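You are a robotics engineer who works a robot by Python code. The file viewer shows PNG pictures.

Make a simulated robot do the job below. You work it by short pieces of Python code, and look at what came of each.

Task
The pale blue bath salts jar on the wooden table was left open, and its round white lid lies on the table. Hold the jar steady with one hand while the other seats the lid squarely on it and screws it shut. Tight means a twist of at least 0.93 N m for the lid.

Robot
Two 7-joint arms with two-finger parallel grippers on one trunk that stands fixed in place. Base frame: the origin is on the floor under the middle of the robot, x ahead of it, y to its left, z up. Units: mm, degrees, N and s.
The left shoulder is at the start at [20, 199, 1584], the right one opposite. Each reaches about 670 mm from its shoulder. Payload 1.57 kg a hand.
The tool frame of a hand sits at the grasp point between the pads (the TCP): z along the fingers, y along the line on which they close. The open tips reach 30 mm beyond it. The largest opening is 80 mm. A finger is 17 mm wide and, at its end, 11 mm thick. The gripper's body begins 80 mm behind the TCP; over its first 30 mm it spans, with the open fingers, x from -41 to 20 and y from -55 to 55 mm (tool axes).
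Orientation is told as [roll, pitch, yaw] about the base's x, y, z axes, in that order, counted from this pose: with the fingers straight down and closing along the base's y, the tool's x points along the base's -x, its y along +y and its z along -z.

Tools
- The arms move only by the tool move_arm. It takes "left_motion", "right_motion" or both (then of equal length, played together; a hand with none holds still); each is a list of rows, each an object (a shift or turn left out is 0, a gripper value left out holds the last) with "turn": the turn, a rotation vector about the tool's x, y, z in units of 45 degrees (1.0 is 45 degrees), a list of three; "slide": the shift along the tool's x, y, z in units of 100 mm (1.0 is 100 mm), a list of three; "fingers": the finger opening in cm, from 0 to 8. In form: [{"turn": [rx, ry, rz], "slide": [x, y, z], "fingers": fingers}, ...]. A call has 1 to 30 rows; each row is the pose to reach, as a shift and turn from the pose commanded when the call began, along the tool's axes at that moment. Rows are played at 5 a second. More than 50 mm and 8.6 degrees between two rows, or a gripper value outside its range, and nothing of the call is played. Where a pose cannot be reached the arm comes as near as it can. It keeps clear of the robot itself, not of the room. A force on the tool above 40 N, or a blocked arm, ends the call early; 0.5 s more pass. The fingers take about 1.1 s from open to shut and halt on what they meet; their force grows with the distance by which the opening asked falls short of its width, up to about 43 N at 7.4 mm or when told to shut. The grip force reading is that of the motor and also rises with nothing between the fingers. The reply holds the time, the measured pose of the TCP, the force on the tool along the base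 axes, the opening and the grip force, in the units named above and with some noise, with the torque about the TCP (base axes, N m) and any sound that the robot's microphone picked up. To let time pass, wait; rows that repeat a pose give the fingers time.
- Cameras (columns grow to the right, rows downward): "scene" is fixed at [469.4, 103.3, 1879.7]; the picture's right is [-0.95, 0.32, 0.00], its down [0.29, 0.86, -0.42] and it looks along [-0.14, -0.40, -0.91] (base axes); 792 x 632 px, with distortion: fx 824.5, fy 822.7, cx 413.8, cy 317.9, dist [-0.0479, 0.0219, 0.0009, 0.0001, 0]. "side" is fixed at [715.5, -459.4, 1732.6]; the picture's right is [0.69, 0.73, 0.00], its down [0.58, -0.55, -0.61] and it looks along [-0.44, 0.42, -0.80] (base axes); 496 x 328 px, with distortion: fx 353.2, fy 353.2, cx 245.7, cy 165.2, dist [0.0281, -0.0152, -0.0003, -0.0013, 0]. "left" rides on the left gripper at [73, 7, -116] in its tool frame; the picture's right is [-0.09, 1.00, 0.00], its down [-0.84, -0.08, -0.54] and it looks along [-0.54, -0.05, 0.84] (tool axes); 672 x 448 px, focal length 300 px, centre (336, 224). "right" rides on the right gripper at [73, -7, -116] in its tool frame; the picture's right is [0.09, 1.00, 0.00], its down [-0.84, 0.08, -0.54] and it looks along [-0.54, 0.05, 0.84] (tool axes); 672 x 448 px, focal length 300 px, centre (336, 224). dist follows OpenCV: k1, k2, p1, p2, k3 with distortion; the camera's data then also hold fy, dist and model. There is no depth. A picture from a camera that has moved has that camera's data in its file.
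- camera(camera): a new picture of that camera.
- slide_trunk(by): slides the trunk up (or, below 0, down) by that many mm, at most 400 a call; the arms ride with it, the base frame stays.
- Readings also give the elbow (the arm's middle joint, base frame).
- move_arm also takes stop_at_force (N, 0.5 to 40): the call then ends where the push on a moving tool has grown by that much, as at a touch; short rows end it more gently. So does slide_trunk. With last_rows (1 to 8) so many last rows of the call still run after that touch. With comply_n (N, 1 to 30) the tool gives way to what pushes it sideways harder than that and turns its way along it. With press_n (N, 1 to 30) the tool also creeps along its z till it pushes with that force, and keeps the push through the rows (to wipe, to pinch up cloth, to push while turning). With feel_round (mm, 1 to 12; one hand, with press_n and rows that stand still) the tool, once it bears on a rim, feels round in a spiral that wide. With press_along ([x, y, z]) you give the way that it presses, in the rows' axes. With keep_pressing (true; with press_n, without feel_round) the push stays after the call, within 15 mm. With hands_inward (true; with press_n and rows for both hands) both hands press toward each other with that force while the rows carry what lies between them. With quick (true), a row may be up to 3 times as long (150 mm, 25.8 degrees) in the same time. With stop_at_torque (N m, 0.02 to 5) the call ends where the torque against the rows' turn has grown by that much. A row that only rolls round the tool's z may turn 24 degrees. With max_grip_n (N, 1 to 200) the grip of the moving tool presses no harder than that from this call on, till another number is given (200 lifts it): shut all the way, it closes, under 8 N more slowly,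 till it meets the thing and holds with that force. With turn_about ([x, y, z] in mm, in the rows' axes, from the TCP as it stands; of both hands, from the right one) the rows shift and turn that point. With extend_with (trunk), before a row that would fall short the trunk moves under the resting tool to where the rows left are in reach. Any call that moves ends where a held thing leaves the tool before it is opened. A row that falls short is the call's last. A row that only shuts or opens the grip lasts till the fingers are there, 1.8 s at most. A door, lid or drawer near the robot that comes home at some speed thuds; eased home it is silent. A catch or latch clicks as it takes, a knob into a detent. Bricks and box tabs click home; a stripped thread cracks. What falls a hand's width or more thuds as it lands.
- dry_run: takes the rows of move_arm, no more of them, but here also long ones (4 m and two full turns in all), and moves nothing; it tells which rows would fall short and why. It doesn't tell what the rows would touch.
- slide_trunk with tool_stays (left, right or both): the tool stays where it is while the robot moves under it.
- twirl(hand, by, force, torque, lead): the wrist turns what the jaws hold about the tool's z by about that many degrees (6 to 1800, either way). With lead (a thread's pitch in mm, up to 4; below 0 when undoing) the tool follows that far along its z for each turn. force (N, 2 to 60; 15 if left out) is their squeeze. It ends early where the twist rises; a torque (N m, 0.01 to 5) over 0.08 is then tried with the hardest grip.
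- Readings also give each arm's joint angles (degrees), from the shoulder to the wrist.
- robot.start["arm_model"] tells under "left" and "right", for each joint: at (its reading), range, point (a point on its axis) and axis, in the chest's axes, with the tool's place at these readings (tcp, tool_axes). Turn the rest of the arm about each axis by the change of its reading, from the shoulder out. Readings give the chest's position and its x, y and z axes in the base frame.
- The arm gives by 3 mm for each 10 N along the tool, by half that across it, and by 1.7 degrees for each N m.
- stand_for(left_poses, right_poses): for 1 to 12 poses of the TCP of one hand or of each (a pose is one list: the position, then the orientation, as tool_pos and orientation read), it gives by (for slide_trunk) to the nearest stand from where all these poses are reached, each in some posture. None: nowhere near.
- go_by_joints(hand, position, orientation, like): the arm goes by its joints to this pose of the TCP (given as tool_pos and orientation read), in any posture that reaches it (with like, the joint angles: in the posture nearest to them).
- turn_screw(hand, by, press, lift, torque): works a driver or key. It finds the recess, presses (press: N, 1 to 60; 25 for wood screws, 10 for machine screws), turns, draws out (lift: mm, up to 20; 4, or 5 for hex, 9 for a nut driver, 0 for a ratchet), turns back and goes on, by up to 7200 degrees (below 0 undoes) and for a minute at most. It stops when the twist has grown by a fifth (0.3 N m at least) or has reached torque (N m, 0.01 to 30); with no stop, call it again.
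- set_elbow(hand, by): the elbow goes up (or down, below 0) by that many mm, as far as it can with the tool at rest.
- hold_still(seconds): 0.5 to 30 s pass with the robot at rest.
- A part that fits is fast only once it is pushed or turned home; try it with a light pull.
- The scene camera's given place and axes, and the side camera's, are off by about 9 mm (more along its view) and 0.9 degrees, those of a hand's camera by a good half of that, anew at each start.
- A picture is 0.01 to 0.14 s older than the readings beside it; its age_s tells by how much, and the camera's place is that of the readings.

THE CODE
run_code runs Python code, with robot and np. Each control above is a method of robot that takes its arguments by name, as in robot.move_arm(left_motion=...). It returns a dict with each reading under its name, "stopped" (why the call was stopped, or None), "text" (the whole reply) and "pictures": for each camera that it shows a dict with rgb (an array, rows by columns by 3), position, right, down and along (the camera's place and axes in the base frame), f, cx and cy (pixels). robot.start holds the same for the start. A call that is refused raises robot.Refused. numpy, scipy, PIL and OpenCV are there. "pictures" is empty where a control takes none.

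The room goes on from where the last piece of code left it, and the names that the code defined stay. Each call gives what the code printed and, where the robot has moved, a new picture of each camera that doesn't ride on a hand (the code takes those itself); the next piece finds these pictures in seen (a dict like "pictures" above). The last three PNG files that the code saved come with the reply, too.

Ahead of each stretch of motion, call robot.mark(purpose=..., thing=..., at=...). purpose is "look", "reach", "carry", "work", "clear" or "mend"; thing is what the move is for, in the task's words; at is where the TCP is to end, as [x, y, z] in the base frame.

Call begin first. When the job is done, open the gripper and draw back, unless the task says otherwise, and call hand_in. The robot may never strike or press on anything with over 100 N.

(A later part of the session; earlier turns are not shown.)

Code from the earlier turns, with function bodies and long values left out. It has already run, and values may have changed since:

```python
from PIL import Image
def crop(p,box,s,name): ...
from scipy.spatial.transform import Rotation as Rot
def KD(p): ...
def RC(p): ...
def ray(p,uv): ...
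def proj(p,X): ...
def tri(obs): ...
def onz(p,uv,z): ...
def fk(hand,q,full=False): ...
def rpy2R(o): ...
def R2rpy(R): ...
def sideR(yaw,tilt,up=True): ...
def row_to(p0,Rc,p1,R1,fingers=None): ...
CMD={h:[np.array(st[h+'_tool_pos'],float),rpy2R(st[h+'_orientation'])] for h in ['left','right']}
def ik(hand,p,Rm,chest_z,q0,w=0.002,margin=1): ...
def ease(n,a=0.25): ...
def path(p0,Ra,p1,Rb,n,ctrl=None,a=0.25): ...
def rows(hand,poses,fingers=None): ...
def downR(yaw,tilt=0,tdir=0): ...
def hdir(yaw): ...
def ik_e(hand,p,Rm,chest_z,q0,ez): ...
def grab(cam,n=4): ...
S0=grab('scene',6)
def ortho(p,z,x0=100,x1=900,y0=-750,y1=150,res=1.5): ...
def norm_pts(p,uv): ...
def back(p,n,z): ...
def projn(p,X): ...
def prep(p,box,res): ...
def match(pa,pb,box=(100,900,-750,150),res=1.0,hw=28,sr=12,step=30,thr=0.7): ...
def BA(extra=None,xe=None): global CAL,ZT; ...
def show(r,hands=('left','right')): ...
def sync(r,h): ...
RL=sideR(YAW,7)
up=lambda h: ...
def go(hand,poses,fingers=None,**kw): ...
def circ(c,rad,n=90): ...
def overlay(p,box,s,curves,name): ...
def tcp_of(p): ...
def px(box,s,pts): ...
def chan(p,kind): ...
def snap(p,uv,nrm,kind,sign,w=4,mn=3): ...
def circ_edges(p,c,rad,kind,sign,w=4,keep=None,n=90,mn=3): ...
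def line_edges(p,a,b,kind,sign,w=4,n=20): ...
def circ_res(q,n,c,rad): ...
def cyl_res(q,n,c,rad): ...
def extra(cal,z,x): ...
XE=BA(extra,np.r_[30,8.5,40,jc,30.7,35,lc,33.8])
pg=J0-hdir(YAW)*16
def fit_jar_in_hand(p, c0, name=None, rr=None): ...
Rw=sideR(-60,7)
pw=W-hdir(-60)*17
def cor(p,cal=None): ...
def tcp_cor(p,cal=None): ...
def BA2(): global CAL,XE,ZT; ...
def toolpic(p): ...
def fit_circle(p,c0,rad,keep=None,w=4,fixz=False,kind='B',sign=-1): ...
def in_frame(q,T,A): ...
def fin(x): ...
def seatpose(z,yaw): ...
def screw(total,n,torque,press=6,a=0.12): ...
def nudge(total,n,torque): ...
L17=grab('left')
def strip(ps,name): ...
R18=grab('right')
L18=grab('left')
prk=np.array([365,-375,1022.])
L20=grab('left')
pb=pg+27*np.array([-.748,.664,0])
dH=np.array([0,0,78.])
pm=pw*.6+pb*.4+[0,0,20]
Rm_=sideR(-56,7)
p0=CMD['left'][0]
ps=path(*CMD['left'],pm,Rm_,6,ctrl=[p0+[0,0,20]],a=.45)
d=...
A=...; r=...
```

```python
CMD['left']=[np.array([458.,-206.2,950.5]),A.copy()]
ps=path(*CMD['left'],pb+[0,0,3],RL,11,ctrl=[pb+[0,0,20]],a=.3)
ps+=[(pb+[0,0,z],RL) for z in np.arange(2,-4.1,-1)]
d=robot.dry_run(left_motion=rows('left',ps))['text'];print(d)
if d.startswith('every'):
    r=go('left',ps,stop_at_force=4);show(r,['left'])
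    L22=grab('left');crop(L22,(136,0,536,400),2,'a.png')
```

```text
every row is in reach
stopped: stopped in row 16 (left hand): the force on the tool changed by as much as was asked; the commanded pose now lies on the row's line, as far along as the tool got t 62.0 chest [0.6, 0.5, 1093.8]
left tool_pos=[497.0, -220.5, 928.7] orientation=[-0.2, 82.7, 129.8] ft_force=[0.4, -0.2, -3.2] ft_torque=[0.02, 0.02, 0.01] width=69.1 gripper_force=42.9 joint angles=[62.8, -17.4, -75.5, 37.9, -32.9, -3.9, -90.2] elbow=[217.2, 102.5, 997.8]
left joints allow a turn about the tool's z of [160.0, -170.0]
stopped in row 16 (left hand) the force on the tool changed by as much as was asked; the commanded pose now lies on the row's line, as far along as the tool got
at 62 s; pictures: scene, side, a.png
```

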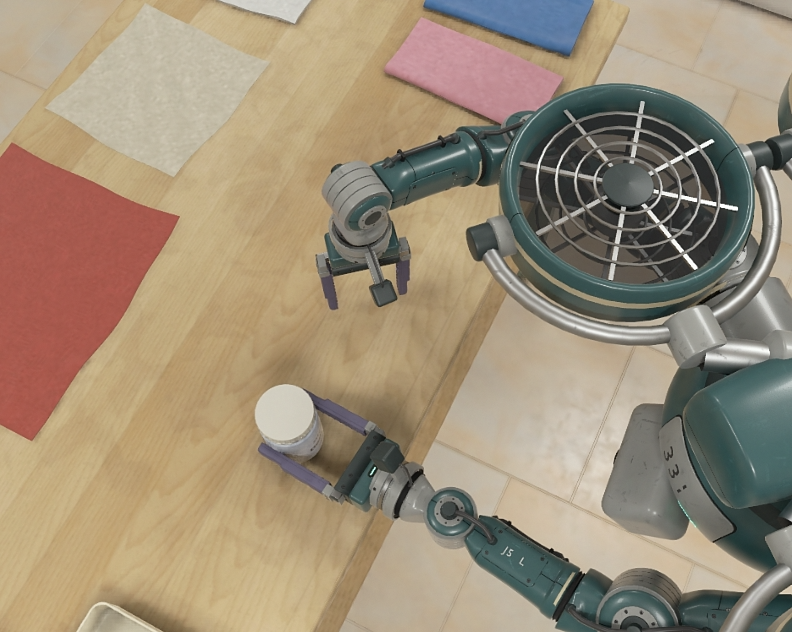

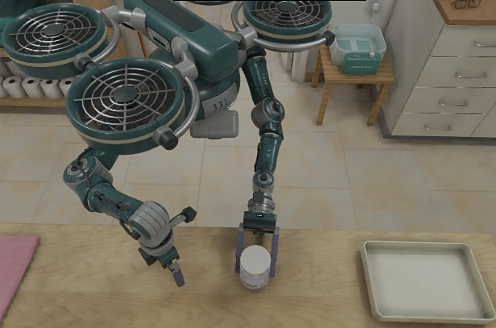

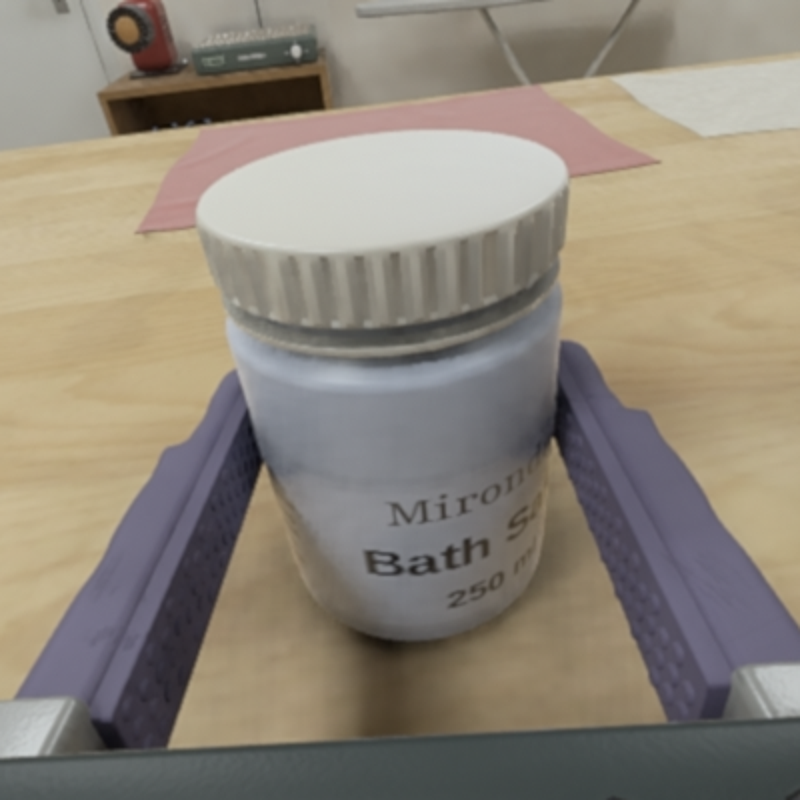

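```python
CMD['left'][1]=RL
p0=CMD['left'][0];pe=p0-hdir(-54)*110+[0,0,55]
robot.mark(purpose='clear',thing='pale blue bath salts jar',at=pe.round(1).tolist())
ps=[tuple(CMD['left'])]+path(*CMD['left'],pe,RL,10,ctrl=[p0-RL[:,2]*65],a=.35)
d=robot.dry_run(left_motion=rows('left',ps))['text'];print(d)
if d.startswith('every'):
    r=go('left',ps,fingers=8);show(r)
    L23=grab('left');S23=grab('scene')
    f=fit_circle(S23,[507,-232,981.5],33.6,keep=lambda uv,nr:nr@[.3,.95]<0,fixz=True);print(f,'from first place',np.linalg.norm(f[0][:2]-XE[3:5]))
    crop(L23,(186,50,486,330),4,'a.png')
    Image.fromarray((0.5*S0['fl']+0.5*S23['fl']).astype(np.uint8)).save('b.png')
```

```text
every row is in reach
stopped: None t 65.0 chest [0.8, 0.4, 1093.9]
left tool_pos=[433.5, -131.1, 984.2] orientation=[-2.2, 83.1, 127.8] ft_force=[-0.6, 0.6, 0.9] ft_torque=[-0.01, 0.01, 0.02] width=79.9 gripper_force=0.0 joint angles=[75.6, 16.9, -92.8, 99.2, -9.2, -32.9, -92.5] elbow=[248.8, 242.8, 1032.5]
right tool_pos=[365.9, -373.7, 943.4] orientation=[0.3, -0.2, -94.9] ft_force=[-0.9, -0.5, -0.1] ft_torque=[-0.04, 0.0, -0.04] width=80.1 gripper_force=0.0 joint angles=[87.2, 62.8, -71.2, 78.0, 84.9, -105.5, 109.1] elbow=[149.8, -401.0, 1092.6]
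left joints allow a turn about the tool's z of [70.0, -200.0]
(array([ 507.3 , -230.64,  981.5 ]), 91, np.float64(0.09)) from first place 26.604273469130085
at 65 s; pictures: scene, side, a.png, b.png
```

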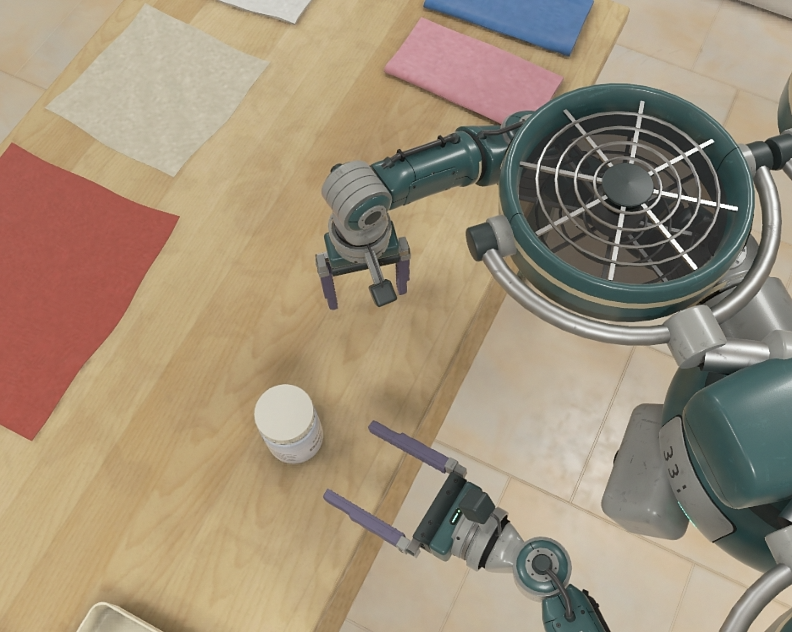

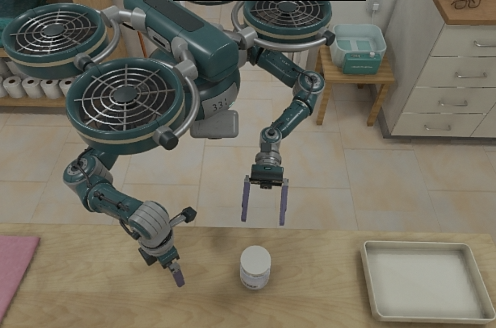

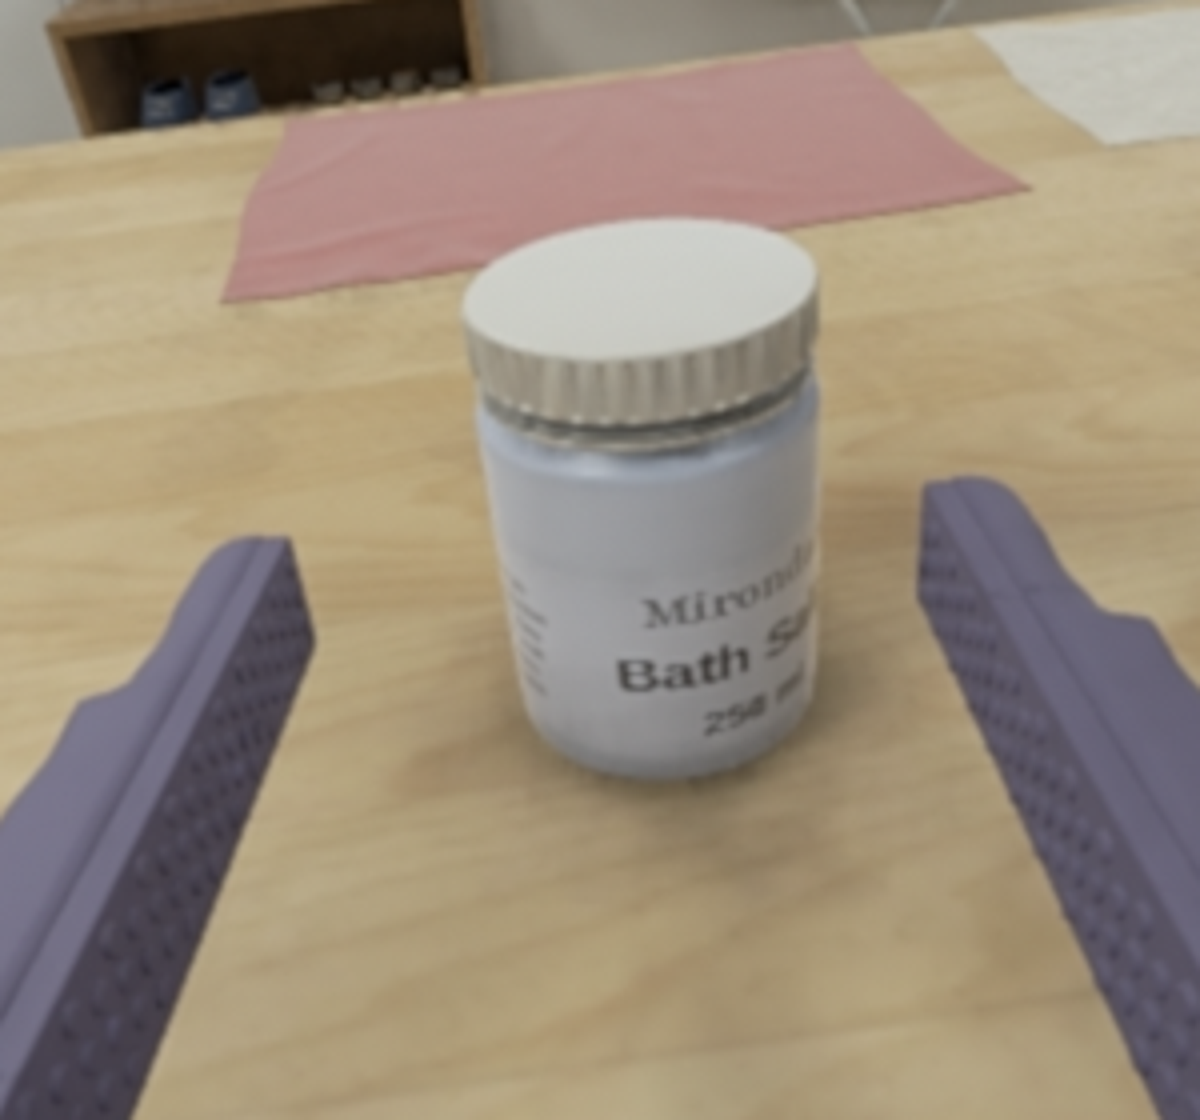

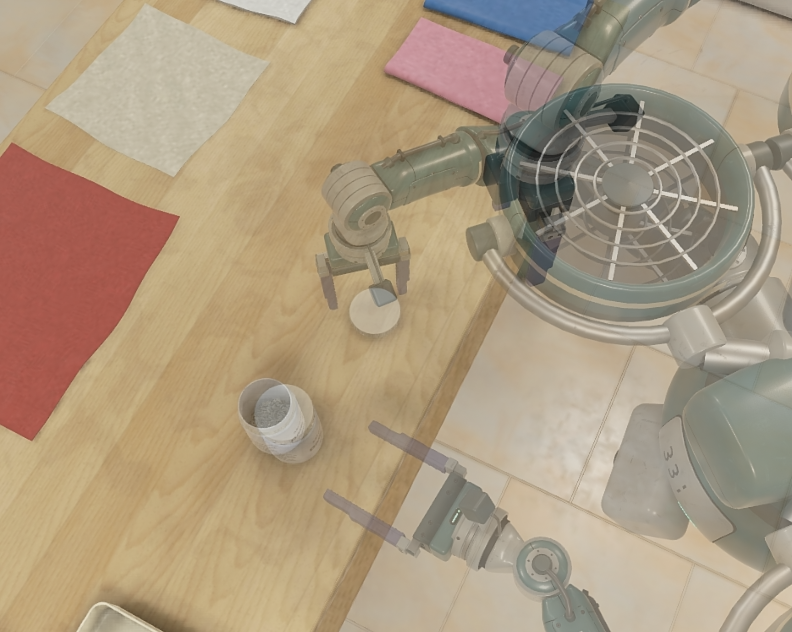

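Request:
hand_in()

```text
Handed in.
```

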